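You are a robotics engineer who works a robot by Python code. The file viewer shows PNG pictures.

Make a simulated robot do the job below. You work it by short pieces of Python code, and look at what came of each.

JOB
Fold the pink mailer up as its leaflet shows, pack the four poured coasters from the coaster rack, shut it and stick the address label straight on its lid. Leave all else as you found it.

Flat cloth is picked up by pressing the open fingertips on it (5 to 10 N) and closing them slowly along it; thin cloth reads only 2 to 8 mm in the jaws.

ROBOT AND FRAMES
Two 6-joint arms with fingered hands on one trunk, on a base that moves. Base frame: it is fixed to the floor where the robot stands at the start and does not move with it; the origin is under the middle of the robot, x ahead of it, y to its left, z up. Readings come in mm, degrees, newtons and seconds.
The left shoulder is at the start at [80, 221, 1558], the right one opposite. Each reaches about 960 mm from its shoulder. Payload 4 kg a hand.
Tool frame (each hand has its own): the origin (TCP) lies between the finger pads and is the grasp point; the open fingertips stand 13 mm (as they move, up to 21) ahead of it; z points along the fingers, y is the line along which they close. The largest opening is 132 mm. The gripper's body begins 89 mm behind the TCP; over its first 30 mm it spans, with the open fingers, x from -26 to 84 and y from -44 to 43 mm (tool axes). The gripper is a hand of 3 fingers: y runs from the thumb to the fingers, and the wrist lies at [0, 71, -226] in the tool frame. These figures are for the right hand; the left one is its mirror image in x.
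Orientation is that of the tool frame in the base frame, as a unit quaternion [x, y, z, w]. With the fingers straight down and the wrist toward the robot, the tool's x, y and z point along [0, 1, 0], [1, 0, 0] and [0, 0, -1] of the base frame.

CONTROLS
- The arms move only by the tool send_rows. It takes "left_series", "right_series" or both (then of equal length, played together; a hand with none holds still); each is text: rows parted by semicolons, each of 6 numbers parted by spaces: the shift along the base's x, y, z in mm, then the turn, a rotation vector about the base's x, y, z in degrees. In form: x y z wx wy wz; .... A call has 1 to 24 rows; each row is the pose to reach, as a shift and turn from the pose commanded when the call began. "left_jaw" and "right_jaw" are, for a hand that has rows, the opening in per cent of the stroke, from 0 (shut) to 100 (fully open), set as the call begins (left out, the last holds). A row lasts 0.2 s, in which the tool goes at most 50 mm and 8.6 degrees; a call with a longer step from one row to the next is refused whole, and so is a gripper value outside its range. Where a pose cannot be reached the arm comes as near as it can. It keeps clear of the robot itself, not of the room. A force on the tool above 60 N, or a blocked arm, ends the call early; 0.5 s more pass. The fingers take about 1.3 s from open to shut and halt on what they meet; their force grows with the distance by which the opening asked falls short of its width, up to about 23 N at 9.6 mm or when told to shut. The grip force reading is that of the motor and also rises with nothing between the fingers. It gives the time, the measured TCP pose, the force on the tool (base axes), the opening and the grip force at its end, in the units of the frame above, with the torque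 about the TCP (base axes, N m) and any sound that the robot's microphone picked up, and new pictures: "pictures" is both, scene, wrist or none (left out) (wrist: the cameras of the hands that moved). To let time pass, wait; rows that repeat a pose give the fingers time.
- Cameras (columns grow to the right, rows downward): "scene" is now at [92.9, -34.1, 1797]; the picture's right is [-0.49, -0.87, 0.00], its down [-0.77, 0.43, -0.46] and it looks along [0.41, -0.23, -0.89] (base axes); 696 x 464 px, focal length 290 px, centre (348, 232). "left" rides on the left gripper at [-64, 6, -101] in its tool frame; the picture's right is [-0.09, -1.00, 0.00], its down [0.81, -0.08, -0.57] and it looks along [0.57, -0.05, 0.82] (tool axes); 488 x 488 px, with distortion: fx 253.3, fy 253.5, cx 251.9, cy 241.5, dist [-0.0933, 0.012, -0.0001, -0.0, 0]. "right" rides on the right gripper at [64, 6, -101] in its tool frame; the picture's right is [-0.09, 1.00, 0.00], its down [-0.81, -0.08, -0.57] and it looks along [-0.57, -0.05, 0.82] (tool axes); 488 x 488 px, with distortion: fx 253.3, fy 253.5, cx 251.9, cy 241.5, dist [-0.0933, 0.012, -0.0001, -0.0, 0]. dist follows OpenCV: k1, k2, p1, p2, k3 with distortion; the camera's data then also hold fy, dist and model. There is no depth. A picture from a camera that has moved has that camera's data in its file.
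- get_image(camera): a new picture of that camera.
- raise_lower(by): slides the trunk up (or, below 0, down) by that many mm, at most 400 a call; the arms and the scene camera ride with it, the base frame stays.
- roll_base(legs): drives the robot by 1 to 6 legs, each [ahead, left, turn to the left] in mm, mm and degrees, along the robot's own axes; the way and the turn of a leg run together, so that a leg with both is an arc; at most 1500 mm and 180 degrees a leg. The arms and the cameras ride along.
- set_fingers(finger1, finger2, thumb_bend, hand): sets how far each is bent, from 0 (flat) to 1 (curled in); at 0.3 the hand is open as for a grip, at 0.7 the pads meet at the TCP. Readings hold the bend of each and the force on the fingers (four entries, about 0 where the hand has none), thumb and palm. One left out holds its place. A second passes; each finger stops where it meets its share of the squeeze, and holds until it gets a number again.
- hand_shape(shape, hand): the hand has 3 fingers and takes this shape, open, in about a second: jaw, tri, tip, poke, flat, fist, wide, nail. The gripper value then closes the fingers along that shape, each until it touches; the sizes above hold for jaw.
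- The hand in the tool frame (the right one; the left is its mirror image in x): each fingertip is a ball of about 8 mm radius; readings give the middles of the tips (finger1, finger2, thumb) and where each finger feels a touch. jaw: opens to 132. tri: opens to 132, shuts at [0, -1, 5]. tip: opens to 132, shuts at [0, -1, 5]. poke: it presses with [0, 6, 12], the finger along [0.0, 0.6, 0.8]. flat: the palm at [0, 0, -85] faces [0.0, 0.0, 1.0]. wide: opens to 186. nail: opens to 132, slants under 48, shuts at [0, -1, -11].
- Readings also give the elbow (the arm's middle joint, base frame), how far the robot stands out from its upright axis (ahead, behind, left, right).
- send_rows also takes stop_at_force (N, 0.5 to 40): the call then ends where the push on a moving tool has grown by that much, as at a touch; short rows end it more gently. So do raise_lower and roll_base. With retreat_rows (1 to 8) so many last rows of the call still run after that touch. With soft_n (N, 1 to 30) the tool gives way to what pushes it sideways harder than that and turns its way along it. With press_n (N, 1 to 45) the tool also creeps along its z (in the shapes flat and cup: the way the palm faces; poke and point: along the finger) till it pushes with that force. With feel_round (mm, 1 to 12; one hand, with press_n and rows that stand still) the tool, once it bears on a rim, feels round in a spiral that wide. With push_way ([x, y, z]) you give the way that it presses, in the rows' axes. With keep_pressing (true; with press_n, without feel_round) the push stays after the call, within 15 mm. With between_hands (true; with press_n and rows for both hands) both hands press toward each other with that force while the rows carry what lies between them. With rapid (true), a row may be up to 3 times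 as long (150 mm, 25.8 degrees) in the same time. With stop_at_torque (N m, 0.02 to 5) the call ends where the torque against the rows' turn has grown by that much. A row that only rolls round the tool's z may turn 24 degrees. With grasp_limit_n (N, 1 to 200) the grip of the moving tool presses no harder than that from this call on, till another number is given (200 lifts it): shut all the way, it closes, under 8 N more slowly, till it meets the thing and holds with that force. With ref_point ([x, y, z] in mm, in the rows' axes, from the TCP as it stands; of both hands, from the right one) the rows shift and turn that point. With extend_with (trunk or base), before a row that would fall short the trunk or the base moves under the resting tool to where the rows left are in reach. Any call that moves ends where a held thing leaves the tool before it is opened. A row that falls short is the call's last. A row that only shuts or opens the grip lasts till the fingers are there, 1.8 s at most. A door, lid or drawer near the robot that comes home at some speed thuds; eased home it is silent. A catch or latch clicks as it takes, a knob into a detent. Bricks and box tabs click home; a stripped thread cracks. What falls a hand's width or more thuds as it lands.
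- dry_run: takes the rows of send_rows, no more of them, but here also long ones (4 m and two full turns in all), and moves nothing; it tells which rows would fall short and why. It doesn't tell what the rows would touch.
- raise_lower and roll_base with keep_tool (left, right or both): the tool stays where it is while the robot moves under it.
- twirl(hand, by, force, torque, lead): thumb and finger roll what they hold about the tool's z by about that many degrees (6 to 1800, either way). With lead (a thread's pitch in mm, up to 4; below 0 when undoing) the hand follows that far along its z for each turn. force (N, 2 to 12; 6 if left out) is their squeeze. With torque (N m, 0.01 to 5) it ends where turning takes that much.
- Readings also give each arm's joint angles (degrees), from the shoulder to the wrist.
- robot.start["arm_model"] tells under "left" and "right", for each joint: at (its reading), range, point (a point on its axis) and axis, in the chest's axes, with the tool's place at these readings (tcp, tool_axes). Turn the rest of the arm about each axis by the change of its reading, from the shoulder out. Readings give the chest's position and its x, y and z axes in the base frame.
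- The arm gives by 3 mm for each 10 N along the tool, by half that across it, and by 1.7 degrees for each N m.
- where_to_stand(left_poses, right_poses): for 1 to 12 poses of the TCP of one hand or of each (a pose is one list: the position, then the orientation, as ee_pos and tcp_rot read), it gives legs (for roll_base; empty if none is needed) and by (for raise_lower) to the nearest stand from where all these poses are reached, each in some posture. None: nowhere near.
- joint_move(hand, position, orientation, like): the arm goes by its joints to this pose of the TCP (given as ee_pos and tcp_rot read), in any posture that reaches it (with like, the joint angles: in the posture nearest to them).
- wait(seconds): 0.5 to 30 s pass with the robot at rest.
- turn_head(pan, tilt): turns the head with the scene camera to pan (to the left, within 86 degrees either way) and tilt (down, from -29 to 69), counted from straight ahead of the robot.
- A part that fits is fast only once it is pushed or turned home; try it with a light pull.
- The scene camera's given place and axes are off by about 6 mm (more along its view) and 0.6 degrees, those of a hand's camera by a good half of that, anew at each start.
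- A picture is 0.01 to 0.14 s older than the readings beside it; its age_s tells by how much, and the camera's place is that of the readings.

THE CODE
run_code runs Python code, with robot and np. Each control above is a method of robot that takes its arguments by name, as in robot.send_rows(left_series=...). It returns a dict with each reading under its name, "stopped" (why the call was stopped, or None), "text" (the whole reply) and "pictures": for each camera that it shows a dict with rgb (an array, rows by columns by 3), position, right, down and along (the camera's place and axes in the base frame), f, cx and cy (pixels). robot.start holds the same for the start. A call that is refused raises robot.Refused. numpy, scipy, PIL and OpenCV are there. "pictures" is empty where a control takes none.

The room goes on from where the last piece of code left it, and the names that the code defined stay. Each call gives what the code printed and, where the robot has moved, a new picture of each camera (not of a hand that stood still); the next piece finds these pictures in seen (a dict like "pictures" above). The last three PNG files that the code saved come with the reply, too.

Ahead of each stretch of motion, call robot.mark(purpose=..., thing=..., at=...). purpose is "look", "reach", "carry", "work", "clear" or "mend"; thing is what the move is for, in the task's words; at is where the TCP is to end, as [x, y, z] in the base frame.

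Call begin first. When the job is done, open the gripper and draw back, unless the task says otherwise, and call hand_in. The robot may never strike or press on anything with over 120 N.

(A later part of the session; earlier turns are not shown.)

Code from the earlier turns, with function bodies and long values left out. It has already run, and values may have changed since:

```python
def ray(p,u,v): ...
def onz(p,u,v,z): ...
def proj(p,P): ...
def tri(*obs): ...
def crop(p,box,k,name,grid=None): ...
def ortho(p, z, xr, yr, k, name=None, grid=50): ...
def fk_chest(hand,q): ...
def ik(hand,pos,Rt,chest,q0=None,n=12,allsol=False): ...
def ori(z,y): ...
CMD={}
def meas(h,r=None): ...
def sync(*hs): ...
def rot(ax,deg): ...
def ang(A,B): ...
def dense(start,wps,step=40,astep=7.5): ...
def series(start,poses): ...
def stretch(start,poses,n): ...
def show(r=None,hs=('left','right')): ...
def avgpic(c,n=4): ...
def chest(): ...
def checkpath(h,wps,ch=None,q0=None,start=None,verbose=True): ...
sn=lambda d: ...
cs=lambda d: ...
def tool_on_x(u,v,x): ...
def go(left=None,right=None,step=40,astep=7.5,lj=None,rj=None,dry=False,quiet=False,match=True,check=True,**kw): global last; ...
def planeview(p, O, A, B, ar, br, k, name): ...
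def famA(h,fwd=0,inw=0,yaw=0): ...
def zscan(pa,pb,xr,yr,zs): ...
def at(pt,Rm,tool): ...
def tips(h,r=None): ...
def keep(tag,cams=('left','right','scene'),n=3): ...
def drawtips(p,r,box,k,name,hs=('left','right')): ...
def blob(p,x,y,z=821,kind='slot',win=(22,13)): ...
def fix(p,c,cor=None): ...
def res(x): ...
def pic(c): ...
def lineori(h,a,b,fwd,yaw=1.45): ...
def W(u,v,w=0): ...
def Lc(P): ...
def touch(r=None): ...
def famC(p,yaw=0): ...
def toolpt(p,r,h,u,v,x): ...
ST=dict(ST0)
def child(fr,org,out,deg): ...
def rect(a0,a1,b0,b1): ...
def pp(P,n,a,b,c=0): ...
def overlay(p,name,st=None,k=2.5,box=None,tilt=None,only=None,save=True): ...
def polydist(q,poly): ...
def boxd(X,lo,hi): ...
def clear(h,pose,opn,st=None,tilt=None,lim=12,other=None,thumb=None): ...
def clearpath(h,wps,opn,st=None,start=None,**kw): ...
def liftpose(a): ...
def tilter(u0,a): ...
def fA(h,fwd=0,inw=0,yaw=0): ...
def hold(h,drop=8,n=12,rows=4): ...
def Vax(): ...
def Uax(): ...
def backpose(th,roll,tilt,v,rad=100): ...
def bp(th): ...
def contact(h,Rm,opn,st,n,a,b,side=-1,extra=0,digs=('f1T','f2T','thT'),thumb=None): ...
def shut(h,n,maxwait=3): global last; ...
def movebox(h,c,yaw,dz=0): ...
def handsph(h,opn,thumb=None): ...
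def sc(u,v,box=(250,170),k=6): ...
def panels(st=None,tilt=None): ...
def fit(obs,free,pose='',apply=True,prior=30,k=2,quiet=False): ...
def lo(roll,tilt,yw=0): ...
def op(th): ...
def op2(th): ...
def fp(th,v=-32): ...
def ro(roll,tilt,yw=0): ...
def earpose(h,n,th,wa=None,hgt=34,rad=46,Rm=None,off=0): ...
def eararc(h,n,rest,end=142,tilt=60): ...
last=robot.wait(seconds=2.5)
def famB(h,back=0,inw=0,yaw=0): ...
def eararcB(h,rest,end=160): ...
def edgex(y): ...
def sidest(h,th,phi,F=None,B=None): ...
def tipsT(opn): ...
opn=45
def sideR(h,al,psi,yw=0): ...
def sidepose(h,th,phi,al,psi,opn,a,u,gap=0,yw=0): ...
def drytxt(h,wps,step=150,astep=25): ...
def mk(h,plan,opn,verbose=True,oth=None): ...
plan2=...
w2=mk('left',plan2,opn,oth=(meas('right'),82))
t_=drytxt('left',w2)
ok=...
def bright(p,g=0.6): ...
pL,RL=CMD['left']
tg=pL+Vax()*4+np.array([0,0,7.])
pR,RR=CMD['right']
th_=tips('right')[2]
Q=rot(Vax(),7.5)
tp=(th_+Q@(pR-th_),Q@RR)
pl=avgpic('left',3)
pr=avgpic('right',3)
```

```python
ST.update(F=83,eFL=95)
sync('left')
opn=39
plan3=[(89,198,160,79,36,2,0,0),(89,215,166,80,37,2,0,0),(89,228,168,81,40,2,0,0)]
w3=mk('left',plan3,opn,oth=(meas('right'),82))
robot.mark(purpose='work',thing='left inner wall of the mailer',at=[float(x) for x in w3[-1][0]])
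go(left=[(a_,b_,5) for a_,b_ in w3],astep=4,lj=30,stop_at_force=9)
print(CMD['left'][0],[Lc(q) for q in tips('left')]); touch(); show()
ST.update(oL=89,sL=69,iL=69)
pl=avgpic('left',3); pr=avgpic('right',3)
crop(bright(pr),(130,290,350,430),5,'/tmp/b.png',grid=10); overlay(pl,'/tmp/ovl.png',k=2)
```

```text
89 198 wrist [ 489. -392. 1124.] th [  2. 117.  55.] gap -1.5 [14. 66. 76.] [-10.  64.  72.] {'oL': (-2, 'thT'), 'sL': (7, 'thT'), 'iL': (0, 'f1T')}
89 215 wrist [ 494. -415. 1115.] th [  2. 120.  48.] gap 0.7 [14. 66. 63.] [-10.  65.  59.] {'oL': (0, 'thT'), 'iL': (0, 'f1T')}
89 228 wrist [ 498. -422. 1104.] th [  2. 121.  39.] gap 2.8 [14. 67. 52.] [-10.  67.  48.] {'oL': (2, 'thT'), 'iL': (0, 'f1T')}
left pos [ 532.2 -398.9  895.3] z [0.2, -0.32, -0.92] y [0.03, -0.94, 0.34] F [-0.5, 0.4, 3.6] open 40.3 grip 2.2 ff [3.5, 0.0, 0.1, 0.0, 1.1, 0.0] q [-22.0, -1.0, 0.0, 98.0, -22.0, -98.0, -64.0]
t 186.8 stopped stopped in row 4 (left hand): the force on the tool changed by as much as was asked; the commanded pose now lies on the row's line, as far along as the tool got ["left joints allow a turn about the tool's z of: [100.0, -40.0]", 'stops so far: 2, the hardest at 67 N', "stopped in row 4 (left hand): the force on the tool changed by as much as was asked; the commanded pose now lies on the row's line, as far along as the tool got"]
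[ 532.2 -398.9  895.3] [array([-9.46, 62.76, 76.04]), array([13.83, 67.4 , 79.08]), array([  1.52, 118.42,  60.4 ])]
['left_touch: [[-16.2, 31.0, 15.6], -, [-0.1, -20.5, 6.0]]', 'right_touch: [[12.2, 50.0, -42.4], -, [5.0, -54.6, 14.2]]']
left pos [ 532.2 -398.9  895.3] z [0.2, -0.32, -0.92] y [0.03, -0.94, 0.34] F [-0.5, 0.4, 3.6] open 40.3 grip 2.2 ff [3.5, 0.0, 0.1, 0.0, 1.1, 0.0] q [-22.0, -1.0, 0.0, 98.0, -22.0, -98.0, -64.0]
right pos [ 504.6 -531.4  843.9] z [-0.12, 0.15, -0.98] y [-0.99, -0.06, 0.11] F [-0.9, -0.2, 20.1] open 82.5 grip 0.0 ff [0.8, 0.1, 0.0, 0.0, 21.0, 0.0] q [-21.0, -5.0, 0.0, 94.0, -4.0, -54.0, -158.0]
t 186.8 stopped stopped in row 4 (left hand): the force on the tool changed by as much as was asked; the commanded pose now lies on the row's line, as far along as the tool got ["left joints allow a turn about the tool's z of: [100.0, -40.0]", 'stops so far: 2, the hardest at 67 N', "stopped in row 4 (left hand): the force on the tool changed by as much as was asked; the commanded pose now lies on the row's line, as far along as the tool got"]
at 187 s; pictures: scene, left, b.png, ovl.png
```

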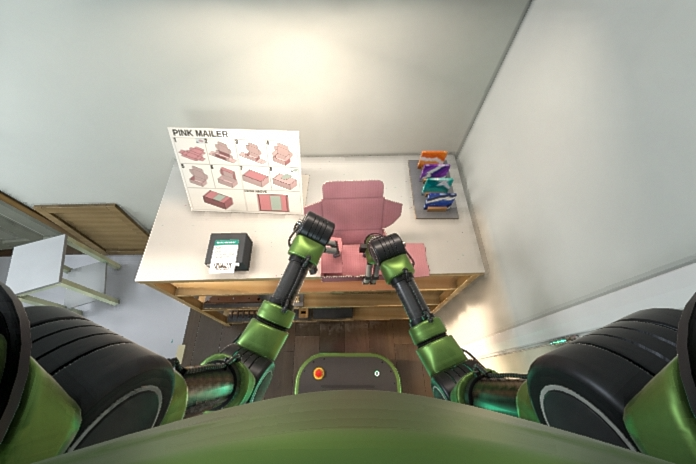

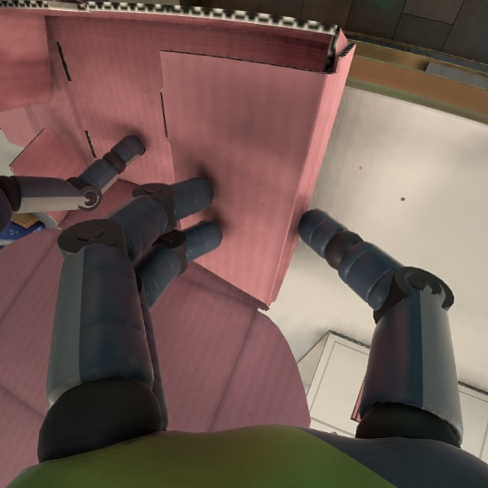

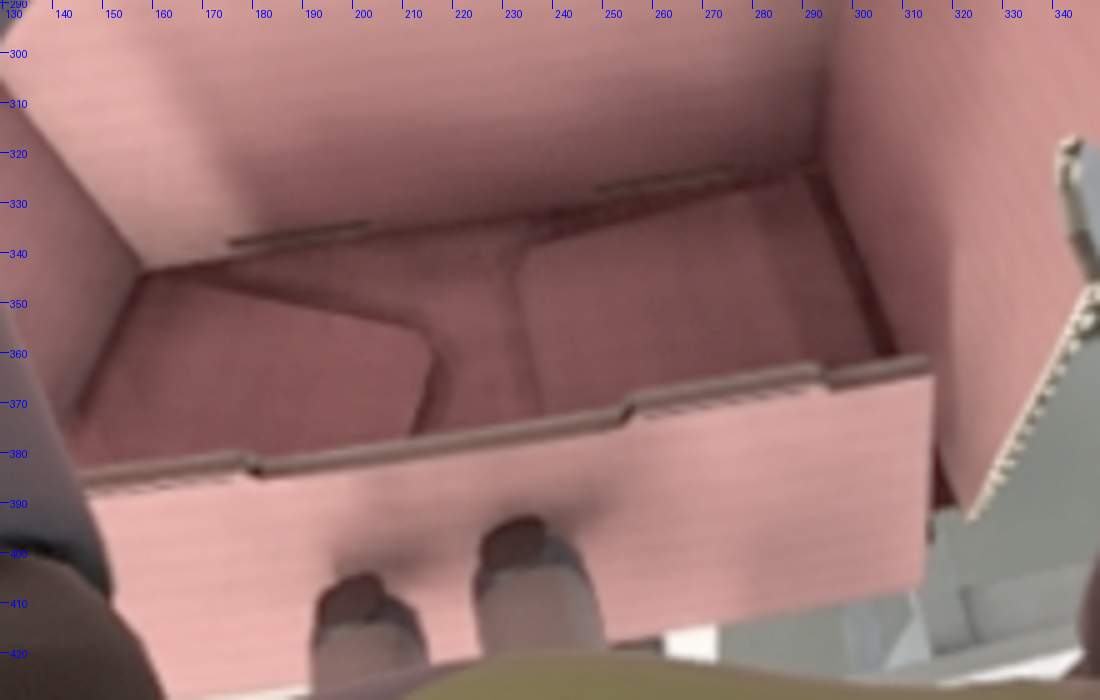

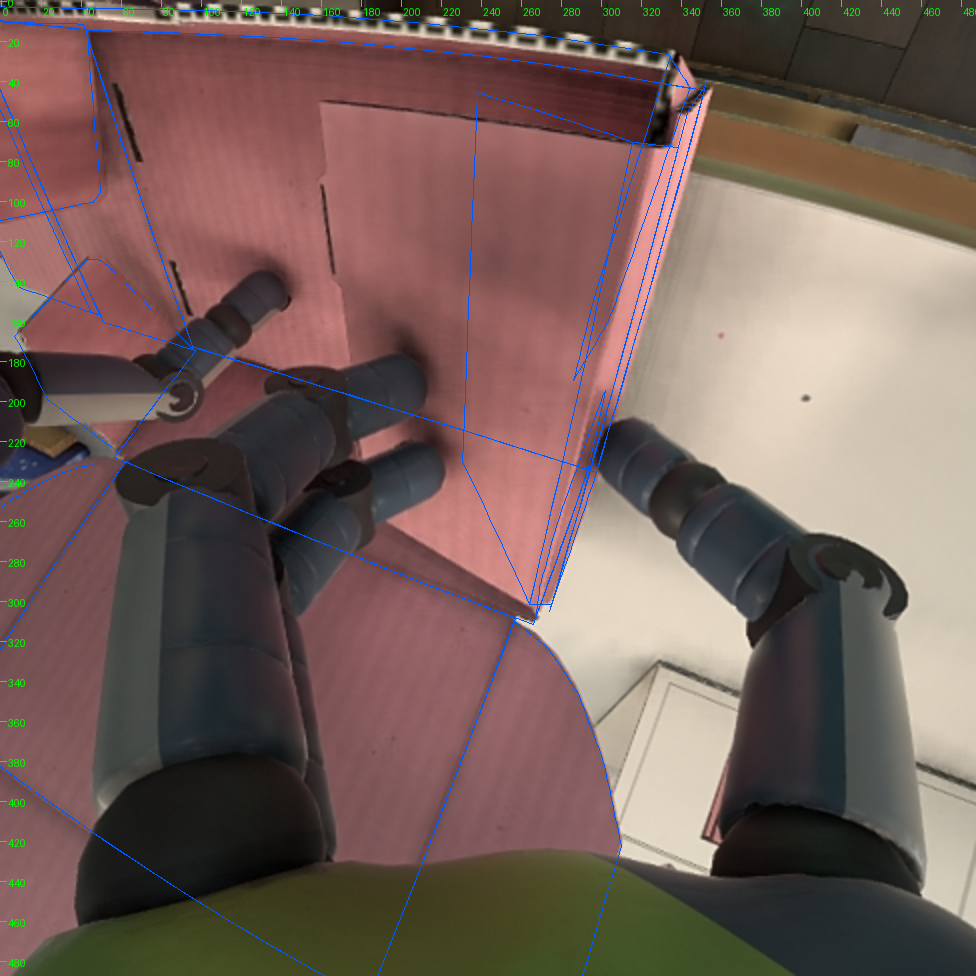

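```python
ST.update(oL=89,sL=45,iL=55,F=83,eFL=97)
def RW(t,roll=0):
    U=Uax();V=Vax();Z=np.array([0,0,1.])
    z=sn(t)*V-cs(t)*Z; up=cs(t)*V+sn(t)*Z
    return ori(z,cs(roll)*U+sn(roll)*up)
print(handsph('right',186)[0][[3,6,9]],handsph('right',150)[0][[3,6,9]])
pR,RR=meas('right')
print(ang(RR,RW(9,180)))
wa=[(pR+np.array([-3,0,45.]),RR),(pR+np.array([0,-12,98.]),RW(15,165)),(W(-15,-125,118),RW(35,105)),(W(-5,-175,85),RW(58,45)),(W(0,-178,48),RW(74,0))]
checkpath('right',wa+[(W(0,-95,28),RW(74,0))])
clearpath('right',wa,82,dict(ST,F=72),other=(meas('left'),40))
sync('right'); print(drytxt('right',wa+[(W(0,-95,28),RW(74,0))]))
for q in wa: print(q[0].round(0),(q[0]+q[1]@np.array([0,71,-226])).round(0))
```

```text
[[ 12.    65.76 -57.86  13.  ]
 [ 12.    87.61 -31.7   10.  ]
 [ 12.   101.46 -12.46   9.  ]] [[ 12.    57.87 -53.26  13.  ]
 [ 12.    74.45 -21.84  10.  ]
 [ 12.    83.37  -0.24   9.  ]]
6.5820303790200985
right worst 30.0 end q [  13.   34.    0.   12.   37. -111.  -51.] min [ -21.   -9.    0.   10.   -9. -115. -158.] max [ 22.  39.   0. 113.  37. -58. -51.]
right clear {'base': (11, 'thT', 0), 'F': (-11, 'f22', 0)} of 47
right hand would fall short: row 8, 9, 10, 11 (row 8: joint 5 at its end (1 is at the shoulder); short by 3.0 mm and 4.0 degrees; the last pose is in reach with the trunk moved by -50.0 mm; with exten
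[ 502. -531.  889.] [ 458. -570. 1119.]
[ 505. -543.  942.] [ 438. -587. 1165.]
[ 525. -617.  940.] [ 509. -692. 1165.]
[ 536. -667.  908.] [ 593. -830. 1070.]
[ 542. -670.  870.] [ 621. -884.  933.]
at 187 s; pictures: scene
```

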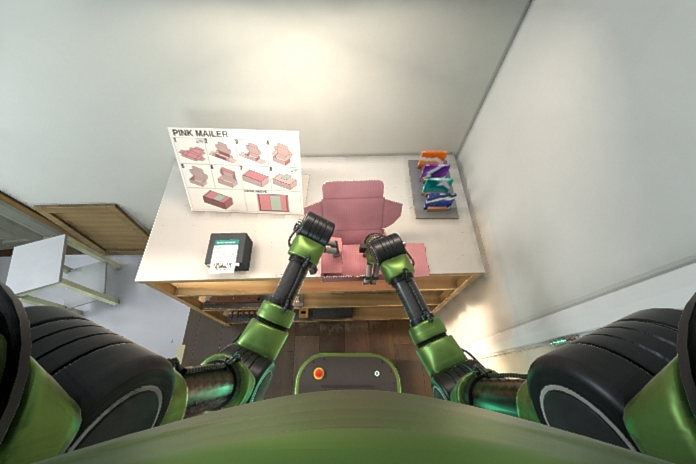

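```python
for t_ in (45,50,54):
    for wt in (24,30):
        Rf=RW(t_,180)
        fin=(W(0,-94,wt),Rf)
        c1=clear('right',fin,186,dict(ST,F=72,B=70),lim=14)
        c2=clear('right',fin,152,dict(ST,F=90,B=90),lim=14)
        print(t_,wt,Lc(fin[0]+Rf@np.array([0,-101,-12.5])).round(0),c1,'|',c2)
Rf=RW(52,180)
wa=[(pR+np.array([-3,0,45.]),RR),(pR+np.array([5,-15,98.]),RW(16,180)),(W(-10,-120,112),RW(35,180)),(W(0,-160,72),Rf)]
checkpath('right',wa+[(W(0,-94,26),Rf)])
clearpath('right',wa,82,dict(ST,F=72),other=(meas('left'),40))
print(drytxt('right',wa+[(W(0,-94,26),Rf)]))
for q in wa: print(q[0].round(0),(q[0]+q[1]@np.array([0,71,-226])).round(0))
for o in (82,132,160,186): print(o,clear('right',wa[-1],o,dict(ST,F=72),lim=25))
```

```text
45 24 [ 101. -103.   33.] {'F': (-6, 'f22'), 'eFR': (-6, 'f22'), 'B': (2, 'th2'), 'eBR': (1, 'th2'), 'wR': (11, 'th1')} | {'F': (-6, 'f21'), 'eFR': (-7, 'f21'), 'B': (-1, 'th2'), 'eBR': (-1, 'th2'), 'wR': (10, 'th1')}
45 30 [ 101. -103.   39.] {'F': (-7, 'f22'), 'eFR': (-7, 'f22'), 'B': (0, 'th2'), 'eBR': (0, 'th2'), 'lid': (11, 'th2'), 'wR': (7, 'th2')} | {'F': (-6, 'f21'), 'eFR': (-7, 'f21'), 'B': (-1, 'th2'), 'eBR': (-1, 'th2'), 'lid': (13, 'th1'), 'wR': (5, 'th1')}
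50 24 [ 101. -104.   32.] {'F': (-4, 'f22'), 'eFR': (-4, 'f22'), 'B': (3, 'th2'), 'eBR': (3, 'th2')} | {'F': (-4, 'f21'), 'eFR': (-4, 'f21'), 'B': (0, 'th2'), 'eBR': (0, 'th2'), 'wR': (14, 'th1'), 'oR': (14, 'f1T')}
50 30 [ 101. -104.   38.] {'F': (-4, 'f22'), 'eFR': (-5, 'f22'), 'B': (2, 'th2'), 'eBR': (2, 'th2'), 'lid': (13, 'th2'), 'wR': (10, 'th2')} | {'F': (-4, 'f21'), 'eFR': (-4, 'f21'), 'B': (0, 'th2'), 'eBR': (0, 'th2'), 'wR': (9, 'th1')}
54 24 [ 101. -104.   31.] {'F': (-2, 'f22'), 'eFR': (-2, 'f22'), 'B': (4, 'th2'), 'eBR': (4, 'th2'), 'iR': (11, 'cam'), 'table': (14, 'cam')} | {'F': (-3, 'f22'), 'eFR': (-2, 'f21'), 'B': (1, 'th2'), 'eBR': (1, 'th2'), 'oR': (14, 'f1T'), 'iR': (11, 'cam'), 'table': (14, 'cam')}
54 30 [ 101. -104.   37.] {'F': (-3, 'f22'), 'eFR': (-3, 'f22'), 'B': (3, 'th2'), 'eBR': (3, 'th2'), 'wR': (12, 'th2')} | {'F': (-3, 'f22'), 'eFR': (-2, 'f21'), 'B': (1, 'th2'), 'eBR': (1, 'th2'), 'wR': (12, 'th1')}
right worst 73.3 end q [   3.   -6.    0.   89.   38.  -47. -172.] min [ -21.  -10.    0.   89.   -3.  -62. -172.] max [  14.   -4.    0.  113.   39.  -47. -158.]
right clear {'base': (11, 'thT', 0), 'F': (-10, 'f22', 0)} of 24
right hand would fall short: row 3, 4, 5 (row 3: joint 6 at its end (1 is at the shoulder); short by 42.0 mm and 11.0 degrees; another posture of the arm reaches the last pose; with extend_with the ro
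[ 502. -531.  889.] [ 458. -570. 1119.]
[ 510. -546.  942.] [ 441. -611. 1159.]
[ 529. -612.  934.] [ 463. -745. 1120.]
[ 541. -652.  894.] [ 477. -833. 1034.]
82 {'eFR': (24, 'f2T')}
132 {}
160 {'wR': (23, 'thT')}
186 {'wR': (23, 'thT')}
at 187 s; pictures: scene
```

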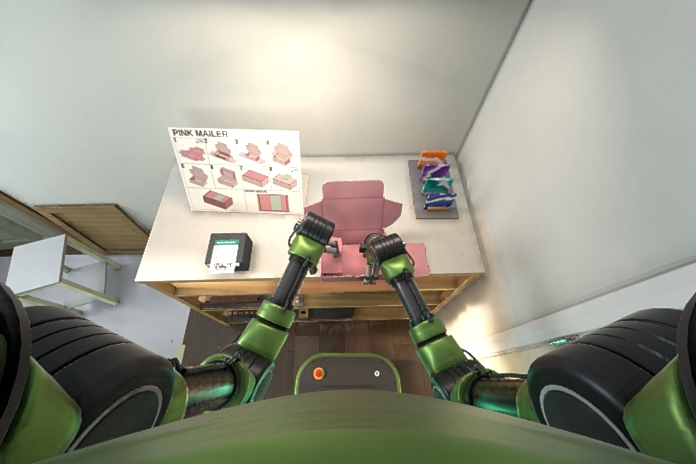

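```python
for t_ in (56,60,64,68):
    Rf=RW(t_,0)
    wt=22 if t_>=60 else 20
    fin=(W(0,-96,wt),Rf)
    wa=[(pR+np.array([-3,0,45.]),RR),(pR+np.array([0,-12,98.]),RW(15,165)),(W(-15,-115,116),RW(38,115)),(W(-8,-155,85),RW(52,55)),(W(0,-150,wt+30),Rf)]
    print(t_); checkpath('right',wa+[fin])
    print('  ',drytxt('right',wa+[fin]))
    print('  ',clear('right',fin,186,dict(ST,F=72,B=70),lim=14),'|',clear('right',fin,152,dict(ST,F=90,B=90),lim=14))
    print('  ',[clear('right',wa[-1],o,dict(ST,F=72),lim=20) for o in (82,132,186)], (wa[-1][0]+Rf@np.array([0,71,-226])).round(0))
```

```text
56
right worst 26.2 end q [  10.   31.    0.   25.   32. -113.  -38.] min [ -21.   -9.    0.   15.   -9. -115. -158.] max [ 16.  38.   0. 113.  32. -58. -38.]
   right hand would fall short: row 9, 10, 11, 12 (row 9: joint 5 at its end (1 is at the shoulder); short by 5.0 mm and 9.0 degrees; another posture of the arm reaches the last pose; with extend_with th
   {'F': (8, 'th2'), 'eFR': (8, 'th2'), 'B': (0, 'f12'), 'eBR': (0, 'f12'), 'lid': (13, 'f12'), 'wR': (11, 'f12'), 'table': (11, 'f2T')} | {'base': (11, 'f22'), 'F': (2, 'th2'), 'eFR': (2, 'th2'), 'B': (-2, 'f12'), 'eBR': (-2, 'f12'), 'wR': (11, 'f11'), 'oR': (10, 'f22'), 'table': (4, 'f2T')}
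   [{'eBR': (15, 'f1T')}, {}, {'wR': (19, 'f1T')}] [ 619. -826.  999.]
60
right worst 24.8 end q [  11.   36.    0.   12.   32. -108.  -44.] min [ -21.   -9.    0.   12.   -9. -115. -158.] max [ 17.  38.   0. 113.  32. -58. -44.]
   right hand would fall short: row 9, 10, 11, 12 (row 9: joint 5 at its end (1 is at the shoulder); short by 4.0 mm and 10.0 degrees; another posture of the arm reaches the last pose; with extend_with t
   {'F': (9, 'th2'), 'eFR': (9, 'th2'), 'B': (1, 'f12'), 'eBR': (1, 'f12'), 'lid': (13, 'f12'), 'wR': (11, 'f12'), 'table': (11, 'f2T')} | {'base': (12, 'f22'), 'F': (2, 'th2'), 'eFR': (2, 'th2'), 'B': (-1, 'f12'), 'eBR': (-1, 'f12'), 'wR': (13, 'f11'), 'oR': (11, 'f22'), 'table': (5, 'f2T')}
   [{'eBR': (16, 'f1T')}, {}, {'wR': (18, 'f1T')}] [ 619. -835.  987.]
64
right worst 22.2 end q [  11.   36.    0.   12.   34. -109.  -46.] min [ -21.   -9.    0.   12.   -9. -115. -158.] max [ 17.  38.   0. 113.  34. -58. -46.]
   right hand would fall short: row 9, 10, 11, 12 (row 9: joint 5 at its end (1 is at the shoulder); short by 4.0 mm and 10.0 degrees; no clear posture reaches the last pose from here; it does with the b
   {'F': (10, 'th2'), 'eFR': (9, 'th2'), 'B': (2, 'f12'), 'eBR': (2, 'f12'), 'wR': (13, 'f12'), 'table': (10, 'f2T')} | {'base': (11, 'f22'), 'F': (2, 'th2'), 'eFR': (2, 'th2'), 'B': (0, 'f12'), 'eBR': (0, 'f12'), 'oR': (10, 'f22'), 'table': (5, 'f2T')}
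   [{'eBR': (16, 'f1T')}, {}, {'wR': (19, 'f1T')}] [ 619. -842.  974.]
68
right worst 19.6 end q [  12.   35.    0.   12.   35. -109.  -48.] min [ -21.   -9.    0.   11.   -9. -115. -158.] max [ 18.  38.   0. 113.  35. -58. -48.]
   right hand would fall short: row 9, 10, 11, 12 (row 9: joint 5 at its end (1 is at the shoulder); short by 4.0 mm and 10.0 degrees; no clear posture reaches the last pose from here; it does with the b
   {'F': (10, 'th2'), 'eFR': (10, 'th2'), 'B': (4, 'f12'), 'eBR': (4, 'f12'), 'table': (9, 'f2T')} | {'base': (11, 'f22'), 'F': (2, 'th2'), 'eFR': (2, 'th2'), 'B': (1, 'f12'), 'eBR': (1, 'f12'), 'oR': (10, 'f22'), 'table': (5, 'f2T')}
   [{'eBR': (17, 'f1T')}, {}, {}] [ 620. -848.  959.]
at 187 s; pictures: scene
```

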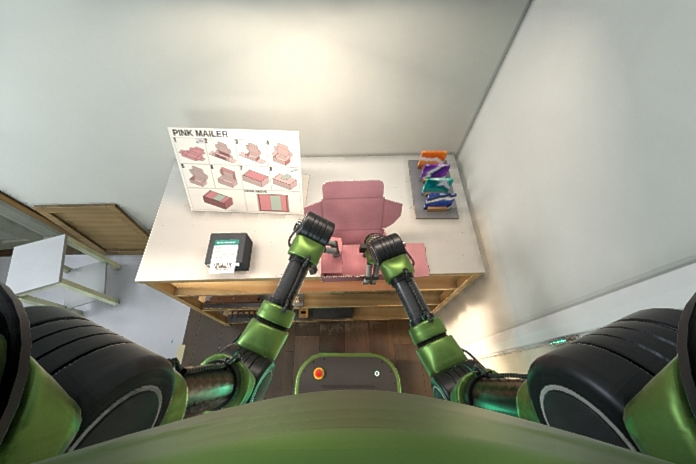

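```python
Pn=panels()
for k_ in ('eBL','eBR','eFL','F','B','oL','sL','iL','wR'): print(k_,np.round(Pn[k_][1],1).tolist(), Lc(Pn[k_][0][0]).round(1))
for B_ in (70,75,80,85,90):
    Pq=panels(dict(ST,B=B_,eBL=90)); print(B_,[Lc(pp(Pq,'eBL',a_,b_)).round(0).tolist() for a_,b_ in Pq['eBL'][1]])
pl=avgpic('left',8); pr=avgpic('right',8)
crop(bright(pl,0.8),(300,15,370,85),14,'/tmp/a.png',grid=10)
crop(bright(pl,0.8),(240,280,290,330),18,'/tmp/c.png',grid=10)
crop(bright(pl,0.8),(0,90,130,250),6,'/tmp/b.png',grid=10)
```

```text
eBL [[0, 2], [58, 2], [62, 6], [62, 50], [38, 63], [0, 65]] [ 66.3 104.    0. ]
eBR [[0, 2], [58, 2], [62, 6], [62, 50], [38, 63], [0, 65]] [  66.3 -104.     0. ]
eFL [[0, 2], [58, 2], [62, 6], [62, 50], [38, 63], [0, 65]] [-66.3 104.    0. ]
F [[0, -104], [68, -104], [68, 104], [0, 104]] [-66.3   0.    0. ]
B [[0, -104], [68, -104], [68, 104], [0, 104]] [66.3 -0.   0. ]
oL [[0.0, -68.0], [69.5, -68.0], [69.5, 68.0], [0.0, 68.0]] [ -0.  107.5   0. ]
sL [[0.0, -63.5], [7.0, -63.5], [7.0, 63.5], [0.0, 63.5]] [ -0.  108.7  69.5]
iL [[0.0, -63.5], [66.0, -60.5], [66.0, 60.5], [0.0, 63.5]] [ -0.  103.9  74.5]
wR [[0, 1], [15, 6], [30, 17], [45, 35], [58, 57], [58, 101], [0, 121]] [ 89.6 -97.   63.9]
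70 [[67.0, 104.0, 2.0], [12.0, 104.0, 22.0], [10.0, 104.0, 27.0], [25.0, 104.0, 68.0], [52.0, 104.0, 72.0], [89.0, 104.0, 61.0]]
75 [[67.0, 104.0, 2.0], [11.0, 104.0, 17.0], [8.0, 104.0, 22.0], [19.0, 104.0, 64.0], [46.0, 104.0, 71.0], [83.0, 104.0, 63.0]]
80 [[67.0, 104.0, 2.0], [10.0, 104.0, 12.0], [6.0, 104.0, 17.0], [14.0, 104.0, 60.0], [40.0, 104.0, 69.0], [78.0, 104.0, 64.0]]
85 [[66.0, 104.0, 2.0], [9.0, 104.0, 7.0], [5.0, 104.0, 11.0], [9.0, 104.0, 55.0], [34.0, 104.0, 66.0], [72.0, 104.0, 65.0]]
90 [[66.0, 104.0, 2.0], [8.0, 104.0, 2.0], [4.0, 104.0, 6.0], [4.0, 104.0, 50.0], [28.0, 104.0, 63.0], [66.0, 104.0, 65.0]]
at 187 s; pictures: a.png, c.png, b.png
```

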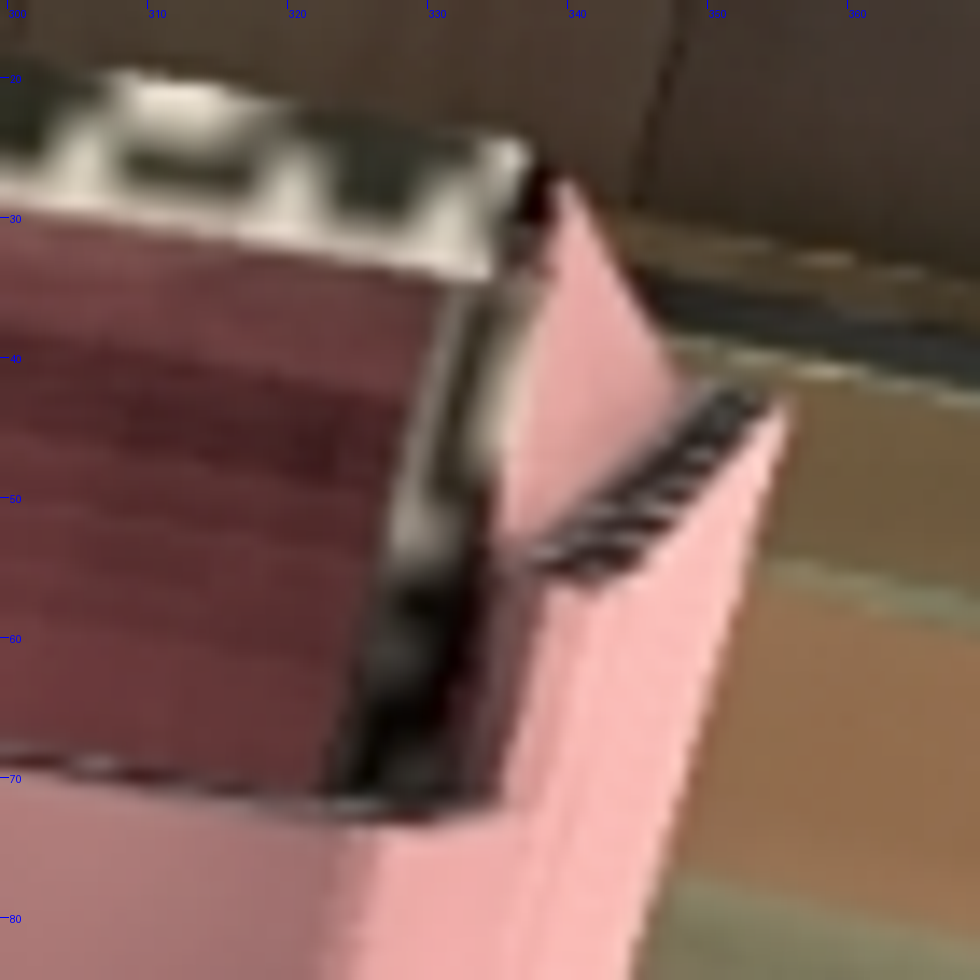

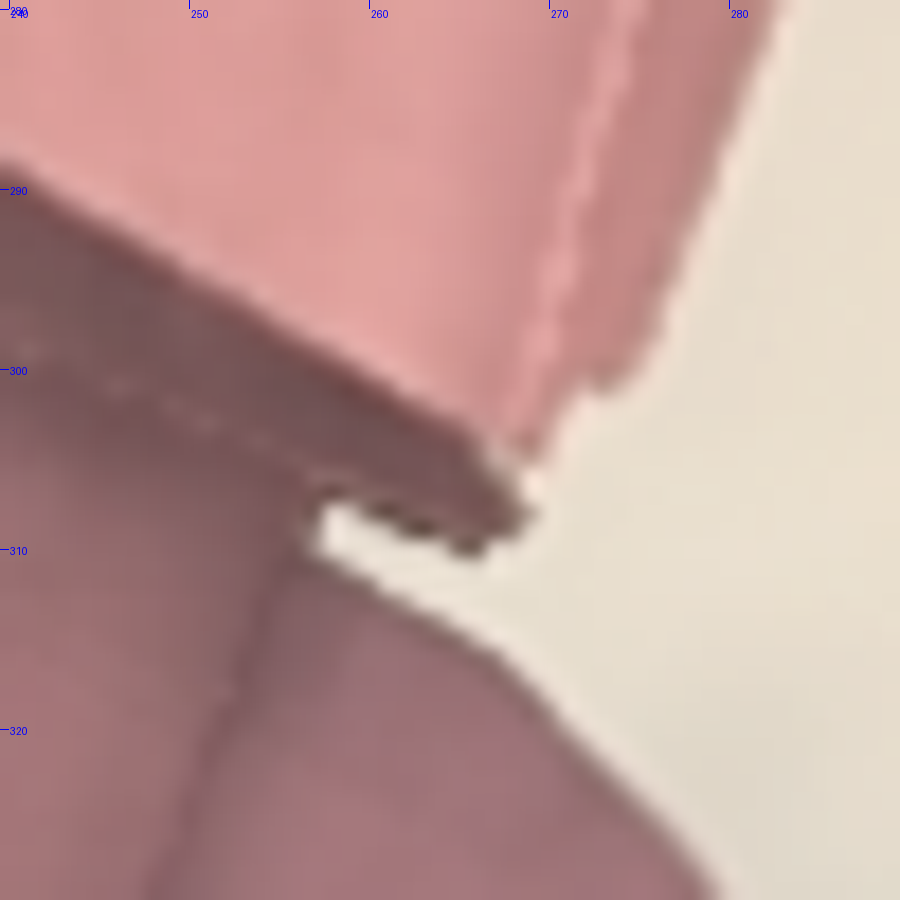

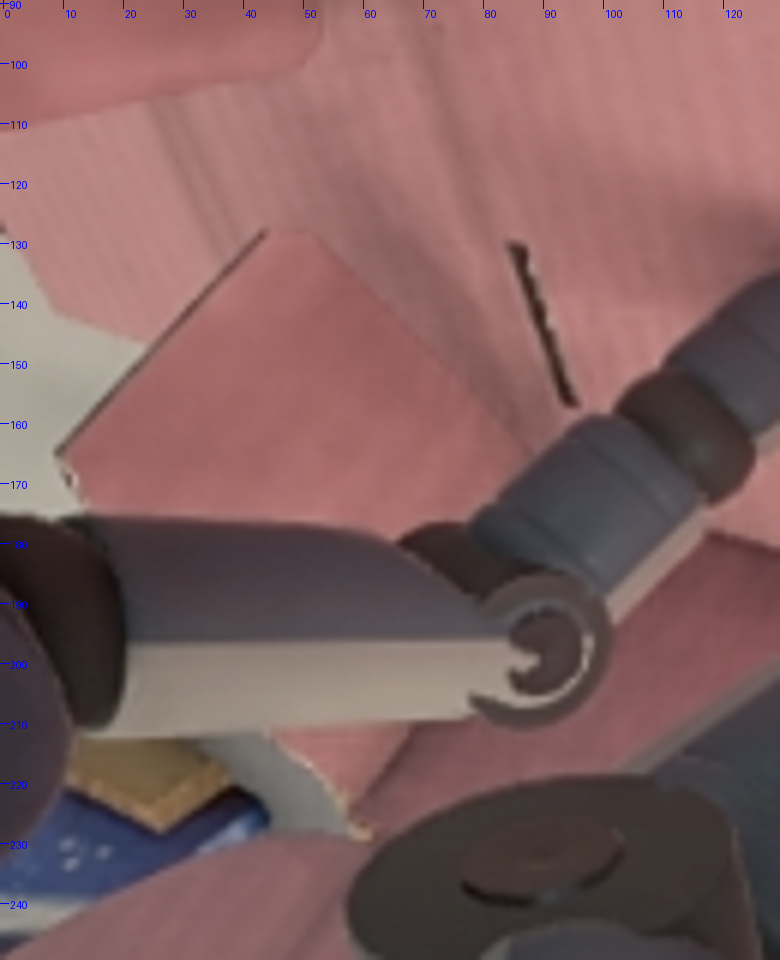

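```python
def RV(t,roll,yw):
    return rot([0,0,1],-yw)@RW(t,roll)
def earspose(t,yw,opn,wc,vin=-100):
    # roll so that the lower finger and the thumb are level
    T=tipsT(opn)
    best=None
    for rl in np.arange(-5,25,0.25):
        Rm=RV(t,rl,yw); Q=T@Rm.T; k=0 if Q[0,2]<Q[1,2] else 1
        e=abs(Q[k,2]-Q[2,2])
        if best is None or e<best[0]: best=(e,rl,Rm,Q,k)
    e,rl,Rm,Q,k=best
    uf=Q[k]@Uax(); ut=Q[2]@Uax()
    pos=W(-(uf+ut)/2,vin-Q[k]@Vax(),wc-Q[k,2])
    return (pos,Rm),rl
ch=np.array(last['chest position'])
for t_ in (75,82,90):
    for yw in (0,10,20,30):
        ps,rl=earspose(t_,yw,60,73)
        wr=ps[0]+ps[1]@np.array([0,71,-226])
        print(t_,yw,rl,wr.round(0),end=' ')
        checkpath('right',[ps],start=ps,q0=np.array([10,20,0,50,40,-100,-50.]))
```

```text
75 0 9.0 [ 616. -807.  972.] right worst 0.0 end q [  14.   41.    0.    5.   33. -112.  -63.] min [  14.   41.    0.    5.   33. -112.  -63.] max [  14.   41.    0.    5.   33. -112.  -63.]
75 10 9.0 [ 578. -811.  972.] right worst 16.0 end q [  15.   31.    0.   20.   43. -115.  -55.] min [  15.   31.    0.   20.   43. -115.  -55.] max [  15.   31.    0.   20.   43. -115.  -55.]
75 20 9.0 [ 538. -808.  972.] right worst 8.9 end q [  16.   11.    0.   56.   56. -115.  -35.] min [  16.   11.    0.   56.   56. -115.  -35.] max [  16.   11.    0.   56.   56. -115.  -35.]
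75 30 9.0 [ 498. -798.  972.] right worst 0.0 end q [  17.    4.    0.   65.   62. -111.  -27.] min [  17.    4.    0.   65.   62. -111.  -27.] max [  17.    4.    0.   65.   62. -111.  -27.]
82 0 9.0 [ 617. -815.  944.] right worst 13.1 end q [  15.   37.    0.   10.   37. -115.  -64.] min [  15.   37.    0.   10.   37. -115.  -64.] max [  15.   37.    0.   10.   37. -115.  -64.]
82 10 9.0 [ 577. -818.  944.] right worst 2.7 end q [  16.   31.    0.   17.   45. -115.  -59.] min [  16.   31.    0.   17.   45. -115.  -59.] max [  16.   31.    0.   17.   45. -115.  -59.]
82 20 9.0 [ 535. -815.  944.] right worst 6.8 end q [  17.   16.    0.   44.   57. -115.  -45.] min [  17.   16.    0.   44.   57. -115.  -45.] max [  17.   16.    0.   44.   57. -115.  -45.]
82 30 9.0 [ 494. -805.  944.] right worst 0.0 end q [  18.    7.    0.   57.   65. -111.  -36.] min [  18.    7.    0.   57.   65. -111.  -36.] max [  18.    7.    0.   57.   65. -111.  -36.]
90 0 9.0 [ 617. -820.  912.] right worst 30.0 end q [  16.   37.    0.    8.   39. -115.  -68.] min [  16.   37.    0.    8.   39. -115.  -68.] max [  16.   37.    0.    8.   39. -115.  -68.]
90 10 9.0 [ 576. -823.  912.] right worst 13.4 end q [  17.   32.    0.   12.   47. -114.  -65.] min [  17.   32.    0.   12.   47. -114.  -65.] max [  17.   32.    0.   12.   47. -114.  -65.]
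90 20 9.0 [ 534. -819.  912.] right worst 0.0 end q [  18.   24.    0.   25.   57. -114.  -58.] min [  18.   24.    0.   25.   57. -114.  -58.] max [  18.   24.    0.   25.   57. -114.  -58.]
90 30 9.0 [ 492. -809.  912.] right worst 0.0 end q [  18.   11.    0.   44.   67. -111.  -47.] min [  18.   11.    0.   44.   67. -111.  -47.] max [  18.   11.    0.   44.   67. -111.  -47.]
at 187 s; pictures: none, as the robot has not moved
```

```python
def RY(be,yw,t=0):
    U=Uax();V=Vax();Z=np.array([0,0,1.])
    yh=-cs(yw)*U+sn(yw)*V
    Rm=ori(-cs(be)*Z-sn(be)*yh, cs(be)*yh-sn(be)*Z)
    return rot(U,t)@Rm
Ry=RY(12,7); print(Ry)
def tipsW(h,opn):
    S,nm=handsph(h,opn); return np.array([S[nm.index(k),:3] for k in ('f1T','f2T','thT')])
Pq=panels(dict(ST,B=70,eBR=77)); ce=pp(Pq,'eBR',30,63.5); print(Lc(ce))
land=(ce+np.array([0,0,10.])-Ry@tipsW('right',152)[2],Ry)
print('land',Lc(land[0]),[Lc(land[0]+Ry@q).round(0) for q in tipsW('right',152)],clear('right',land,152,dict(ST,F=72),lim=15,other=(meas('left'),40)))
for o in (130,115,104,98): print(o,[Lc(land[0]+Ry@q).round(0) for q in tipsW('right',o)])
Pq=panels(dict(ST,B=91,eBR=84)); print('end',Lc(pp(Pq,'eBR',30,63.5)))
hov=(land[0]+np.array([0,0,44.]),Ry)
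pR,RR=meas('right')
wa=[(pR+np.array([-2,0,50.]),RR),(pR+np.array([0,-14,92.]),RY(2,2,6)),hov]
sync('right'); checkpath('right',wa+[land]); print(drytxt('right',wa+[land]))
clearpath('right',wa,82,dict(ST,F=72),other=(meas('left'),40))
print([clear('right',hov,o,dict(ST,F=72),lim=22) for o in (82,132,160,186)])
```

```text
[[-0.08 -0.97  0.21]
 [-1.    0.08 -0.02]
 [ 0.   -0.21 -0.98]]
[  60.55 -110.75   69.67]
land [ -21.2  -100.71   61.36] [array([-105., -103.,   45.]), array([-102.,  -79.,   45.]), array([  61., -111.,   80.])] {'F': (-1, 'f22'), 'eFR': (4, 'f12'), 'eBR': (0, 'thT')}
130 [array([ -93., -104.,   42.]), array([-90., -80.,  42.]), array([  51., -110.,   72.])]
115 [array([ -86., -105.,   43.]), array([-83., -81.,  43.]), array([  44., -109.,   71.])]
104 [array([ -80., -106.,   44.]), array([-77., -82.,  44.]), array([  38., -108.,   69.])]
98 [array([ -77., -106.,   45.]), array([-74., -82.,  45.]), array([  35., -108.,   69.])]
end [  35.36 -107.14   62.97]
right worst 0.0 end q [ -22.  -15.    0.  105.  -30.  -46. -141.] min [ -23.  -15.    0.   98.  -30.  -63. -158.] max [ -21.   -6.    0.  113.   -3.  -46. -141.]
every row is in reach
right clear {'base': (11, 'thT', 0), 'F': (-10, 'f22', 0)} of 17
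[{'eFR': (14, 'f1T')}, {'F': (11, 'f2T'), 'eFR': (15, 'f1T')}, {'F': (21, 'f2T')}, {}]
at 187 s; pictures: scene
```

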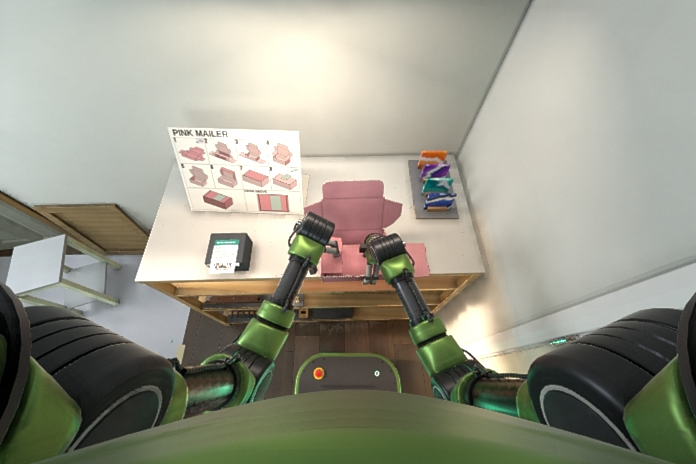

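```python
robot.mark(purpose='reach',thing='front wall and back right ear of the mailer',at=[float(x) for x in hov[0]])
go(right=wa,rj=63,step=28)
last=robot.hand_shape(shape='wide',hand='right')
show(); print([Lc(q) for q in tips('right')], last['right_bend'])
pm,Rm_=meas('right'); print((tips('right')-pm)@Rm_)
ST.update(F=72)
pl=avgpic('left',4); pr=avgpic('right',4)
overlay(pr,'/tmp/ovr.png',k=2); overlay(pl,'/tmp/ovl.png',k=2); overlay(pic('scene'),'/tmp/ovs.png',k=6,box=(250,170,450,320))
```

```text
right pos [ 512.4 -595.5  915.4] z [0.16, -0.01, -0.99] y [-0.98, 0.08, -0.16] F [-0.2, 0.1, 0.4] open 83.7 grip 0.1 ff [0.1, 0.0, 0.0, 0.0, 0.1, 0.0] q [-22.0, -15.0, 0.0, 112.0, -25.0, -54.0, -146.0]
t 189.5 stopped None ["right joints allow a turn about the tool's z of: [90.0, -10.0]", 'stops so far: 2, the hardest at 67 N']
left pos [ 533.5 -400.1  894.5] z [0.2, -0.32, -0.92] y [0.04, -0.94, 0.34] F [-0.3, 0.6, 4.8] open 39.4 grip 2.6 ff [4.3, 0.0, 0.0, 0.0, 2.0, 0.0] q [-22.0, -1.0, 0.0, 99.0, -22.0, -98.0, -63.0]
right pos [ 512.5 -595.5  915.3] z [0.16, -0.01, -0.99] y [-0.98, 0.08, -0.16] F [-0.9, -0.7, 1.2] open 185.1 grip 0.0 ff [0.1, 0.1, 0.0, 0.1, 0.0, 0.1] q [-22.0, -15.0, 0.0, 112.0, -25.0, -54.0, -146.0]
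t 190.4 stopped None ['stops so far: 2, the hardest at 67 N']
[array([-126.85, -102.26,   85.51]), array([-122.66,  -78.29,   86.41]), array([  70.65, -114.76,  123.67])] [0.05, 0.05, 0.14]
[[  12.2   99.8   -9.2]
 [ -12.1   98.5   -9.8]
 [   0.  -101.3  -14.5]]
at 190 s; pictures: scene, right, ovr.png, ovl.png, ovs.png
```

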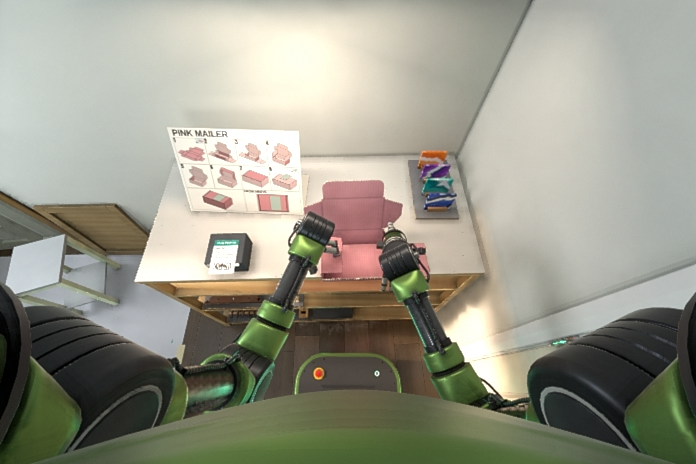

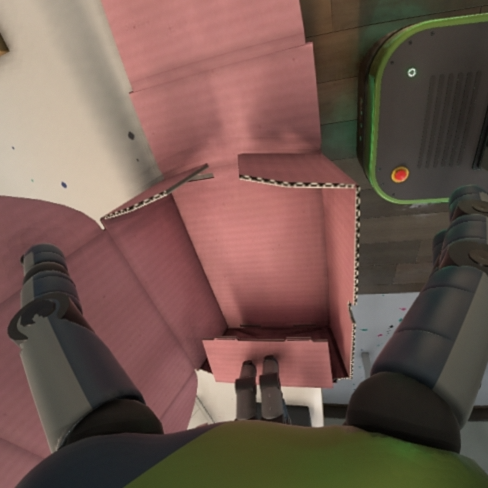

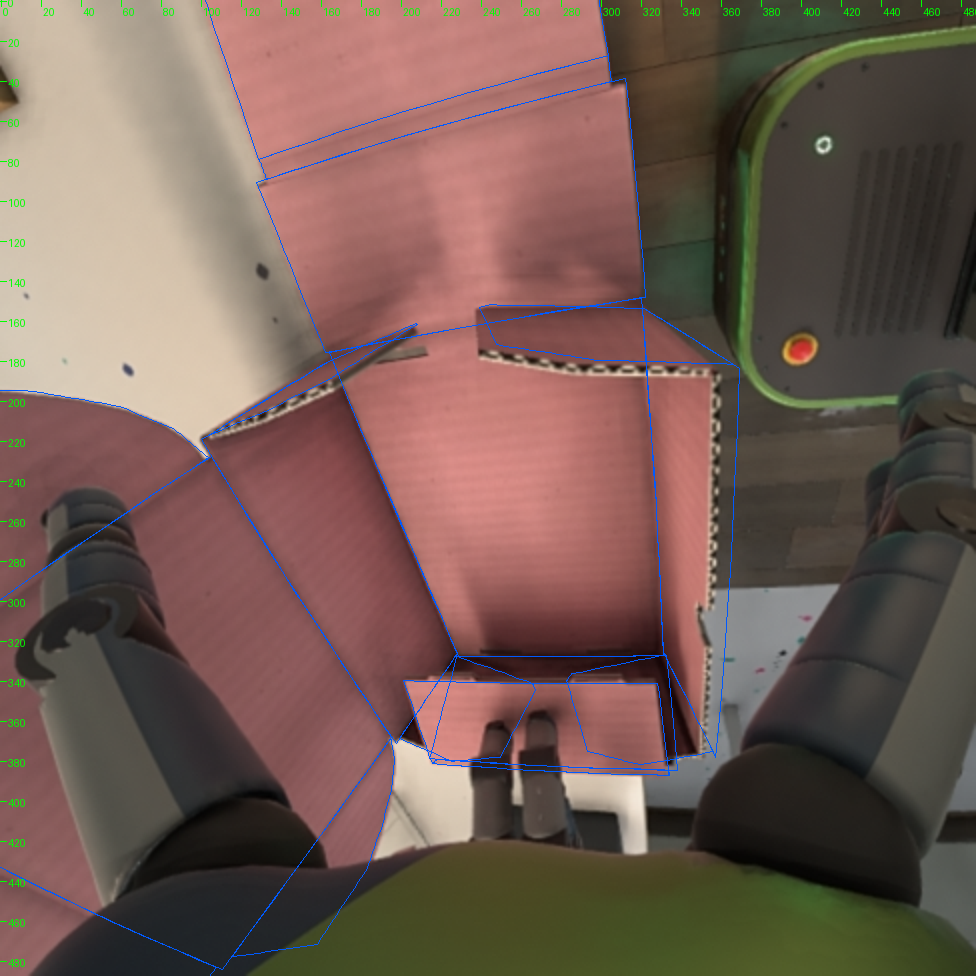

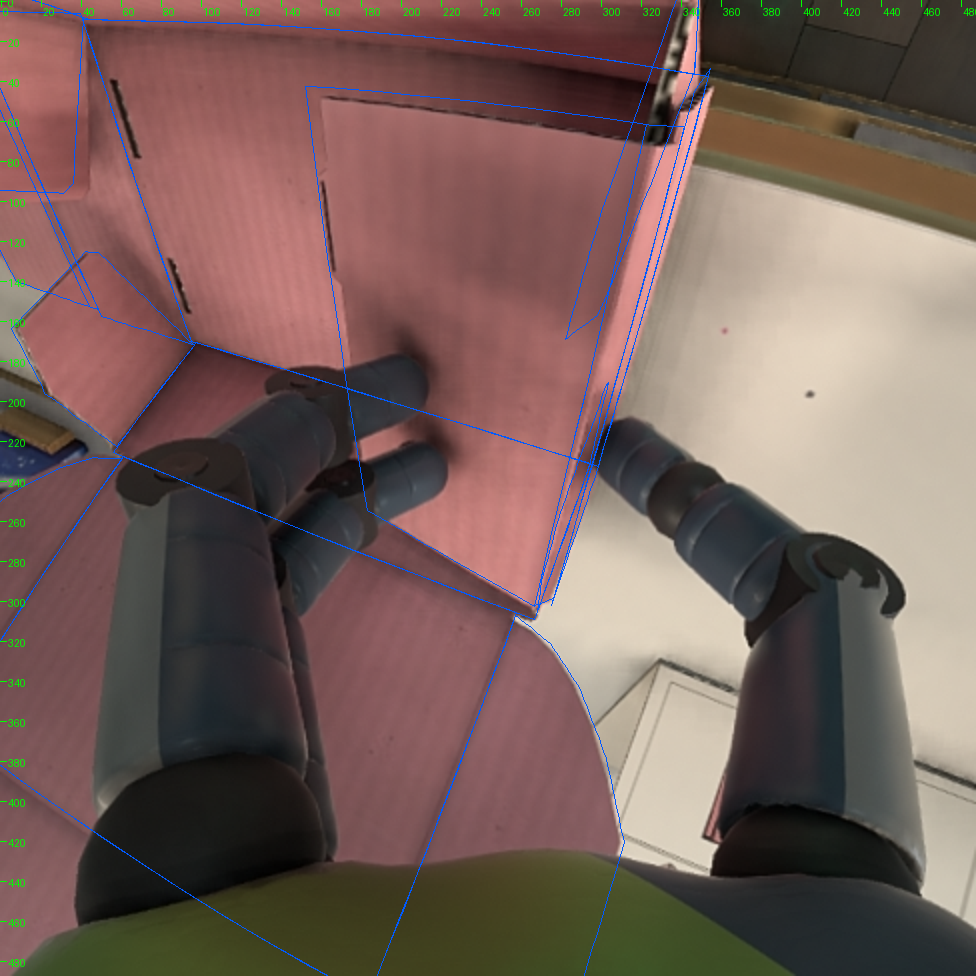

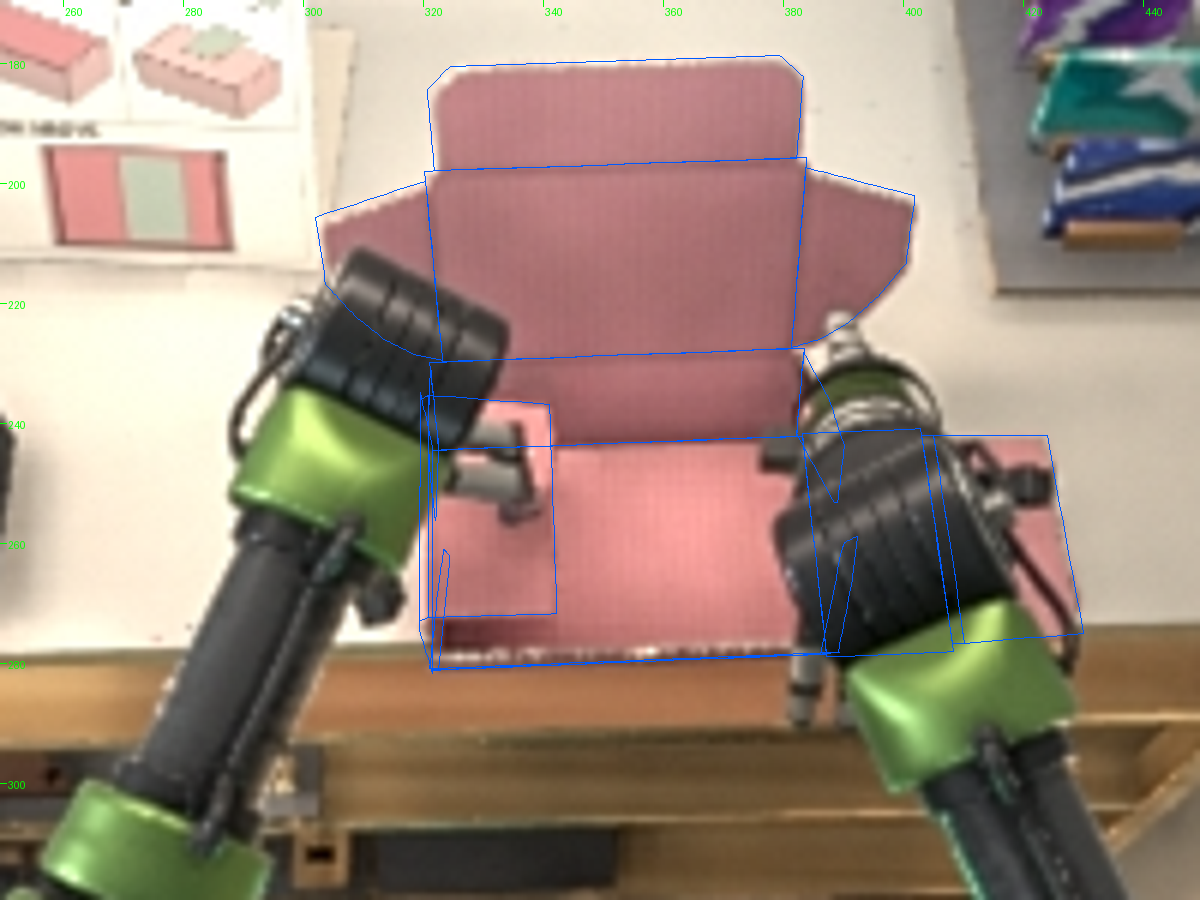

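```python
sync('right'); ST.update(F=77)
crop(pr,(90,150,220,240),8,'/tmp/a.png',grid=10)
for uv in [(105,219),(130,209.5),(150,201),(167,193)]:
    print(uv,[Lc(onz(pr,*uv,822.5+w_)).round(1) for w_ in (62,66,71)])
print(Lc(pr['position']))
```

```text
(105, 219) [array([  87.2, -102.9,   62. ]), array([  82.8, -104.8,   66. ]), array([  77.4, -107. ,   71. ])]
(130, 209.5) [array([  62.3, -107.1,   62. ]), array([  58.7, -108.8,   66. ]), array([  54.2, -110.9,   71. ])]
(150, 201) [array([  44.2, -110.8,   62. ]), array([  41.1, -112.4,   66. ]), array([  37.3, -114.4,   71. ])]
(167, 193) [array([  29.8, -114.2,   62. ]), array([  27.2, -115.7,   66. ]), array([  23.9, -117.6,   71. ])]
[ -57.93 -163.94  195.69]
at 190 s; pictures: a.png
```

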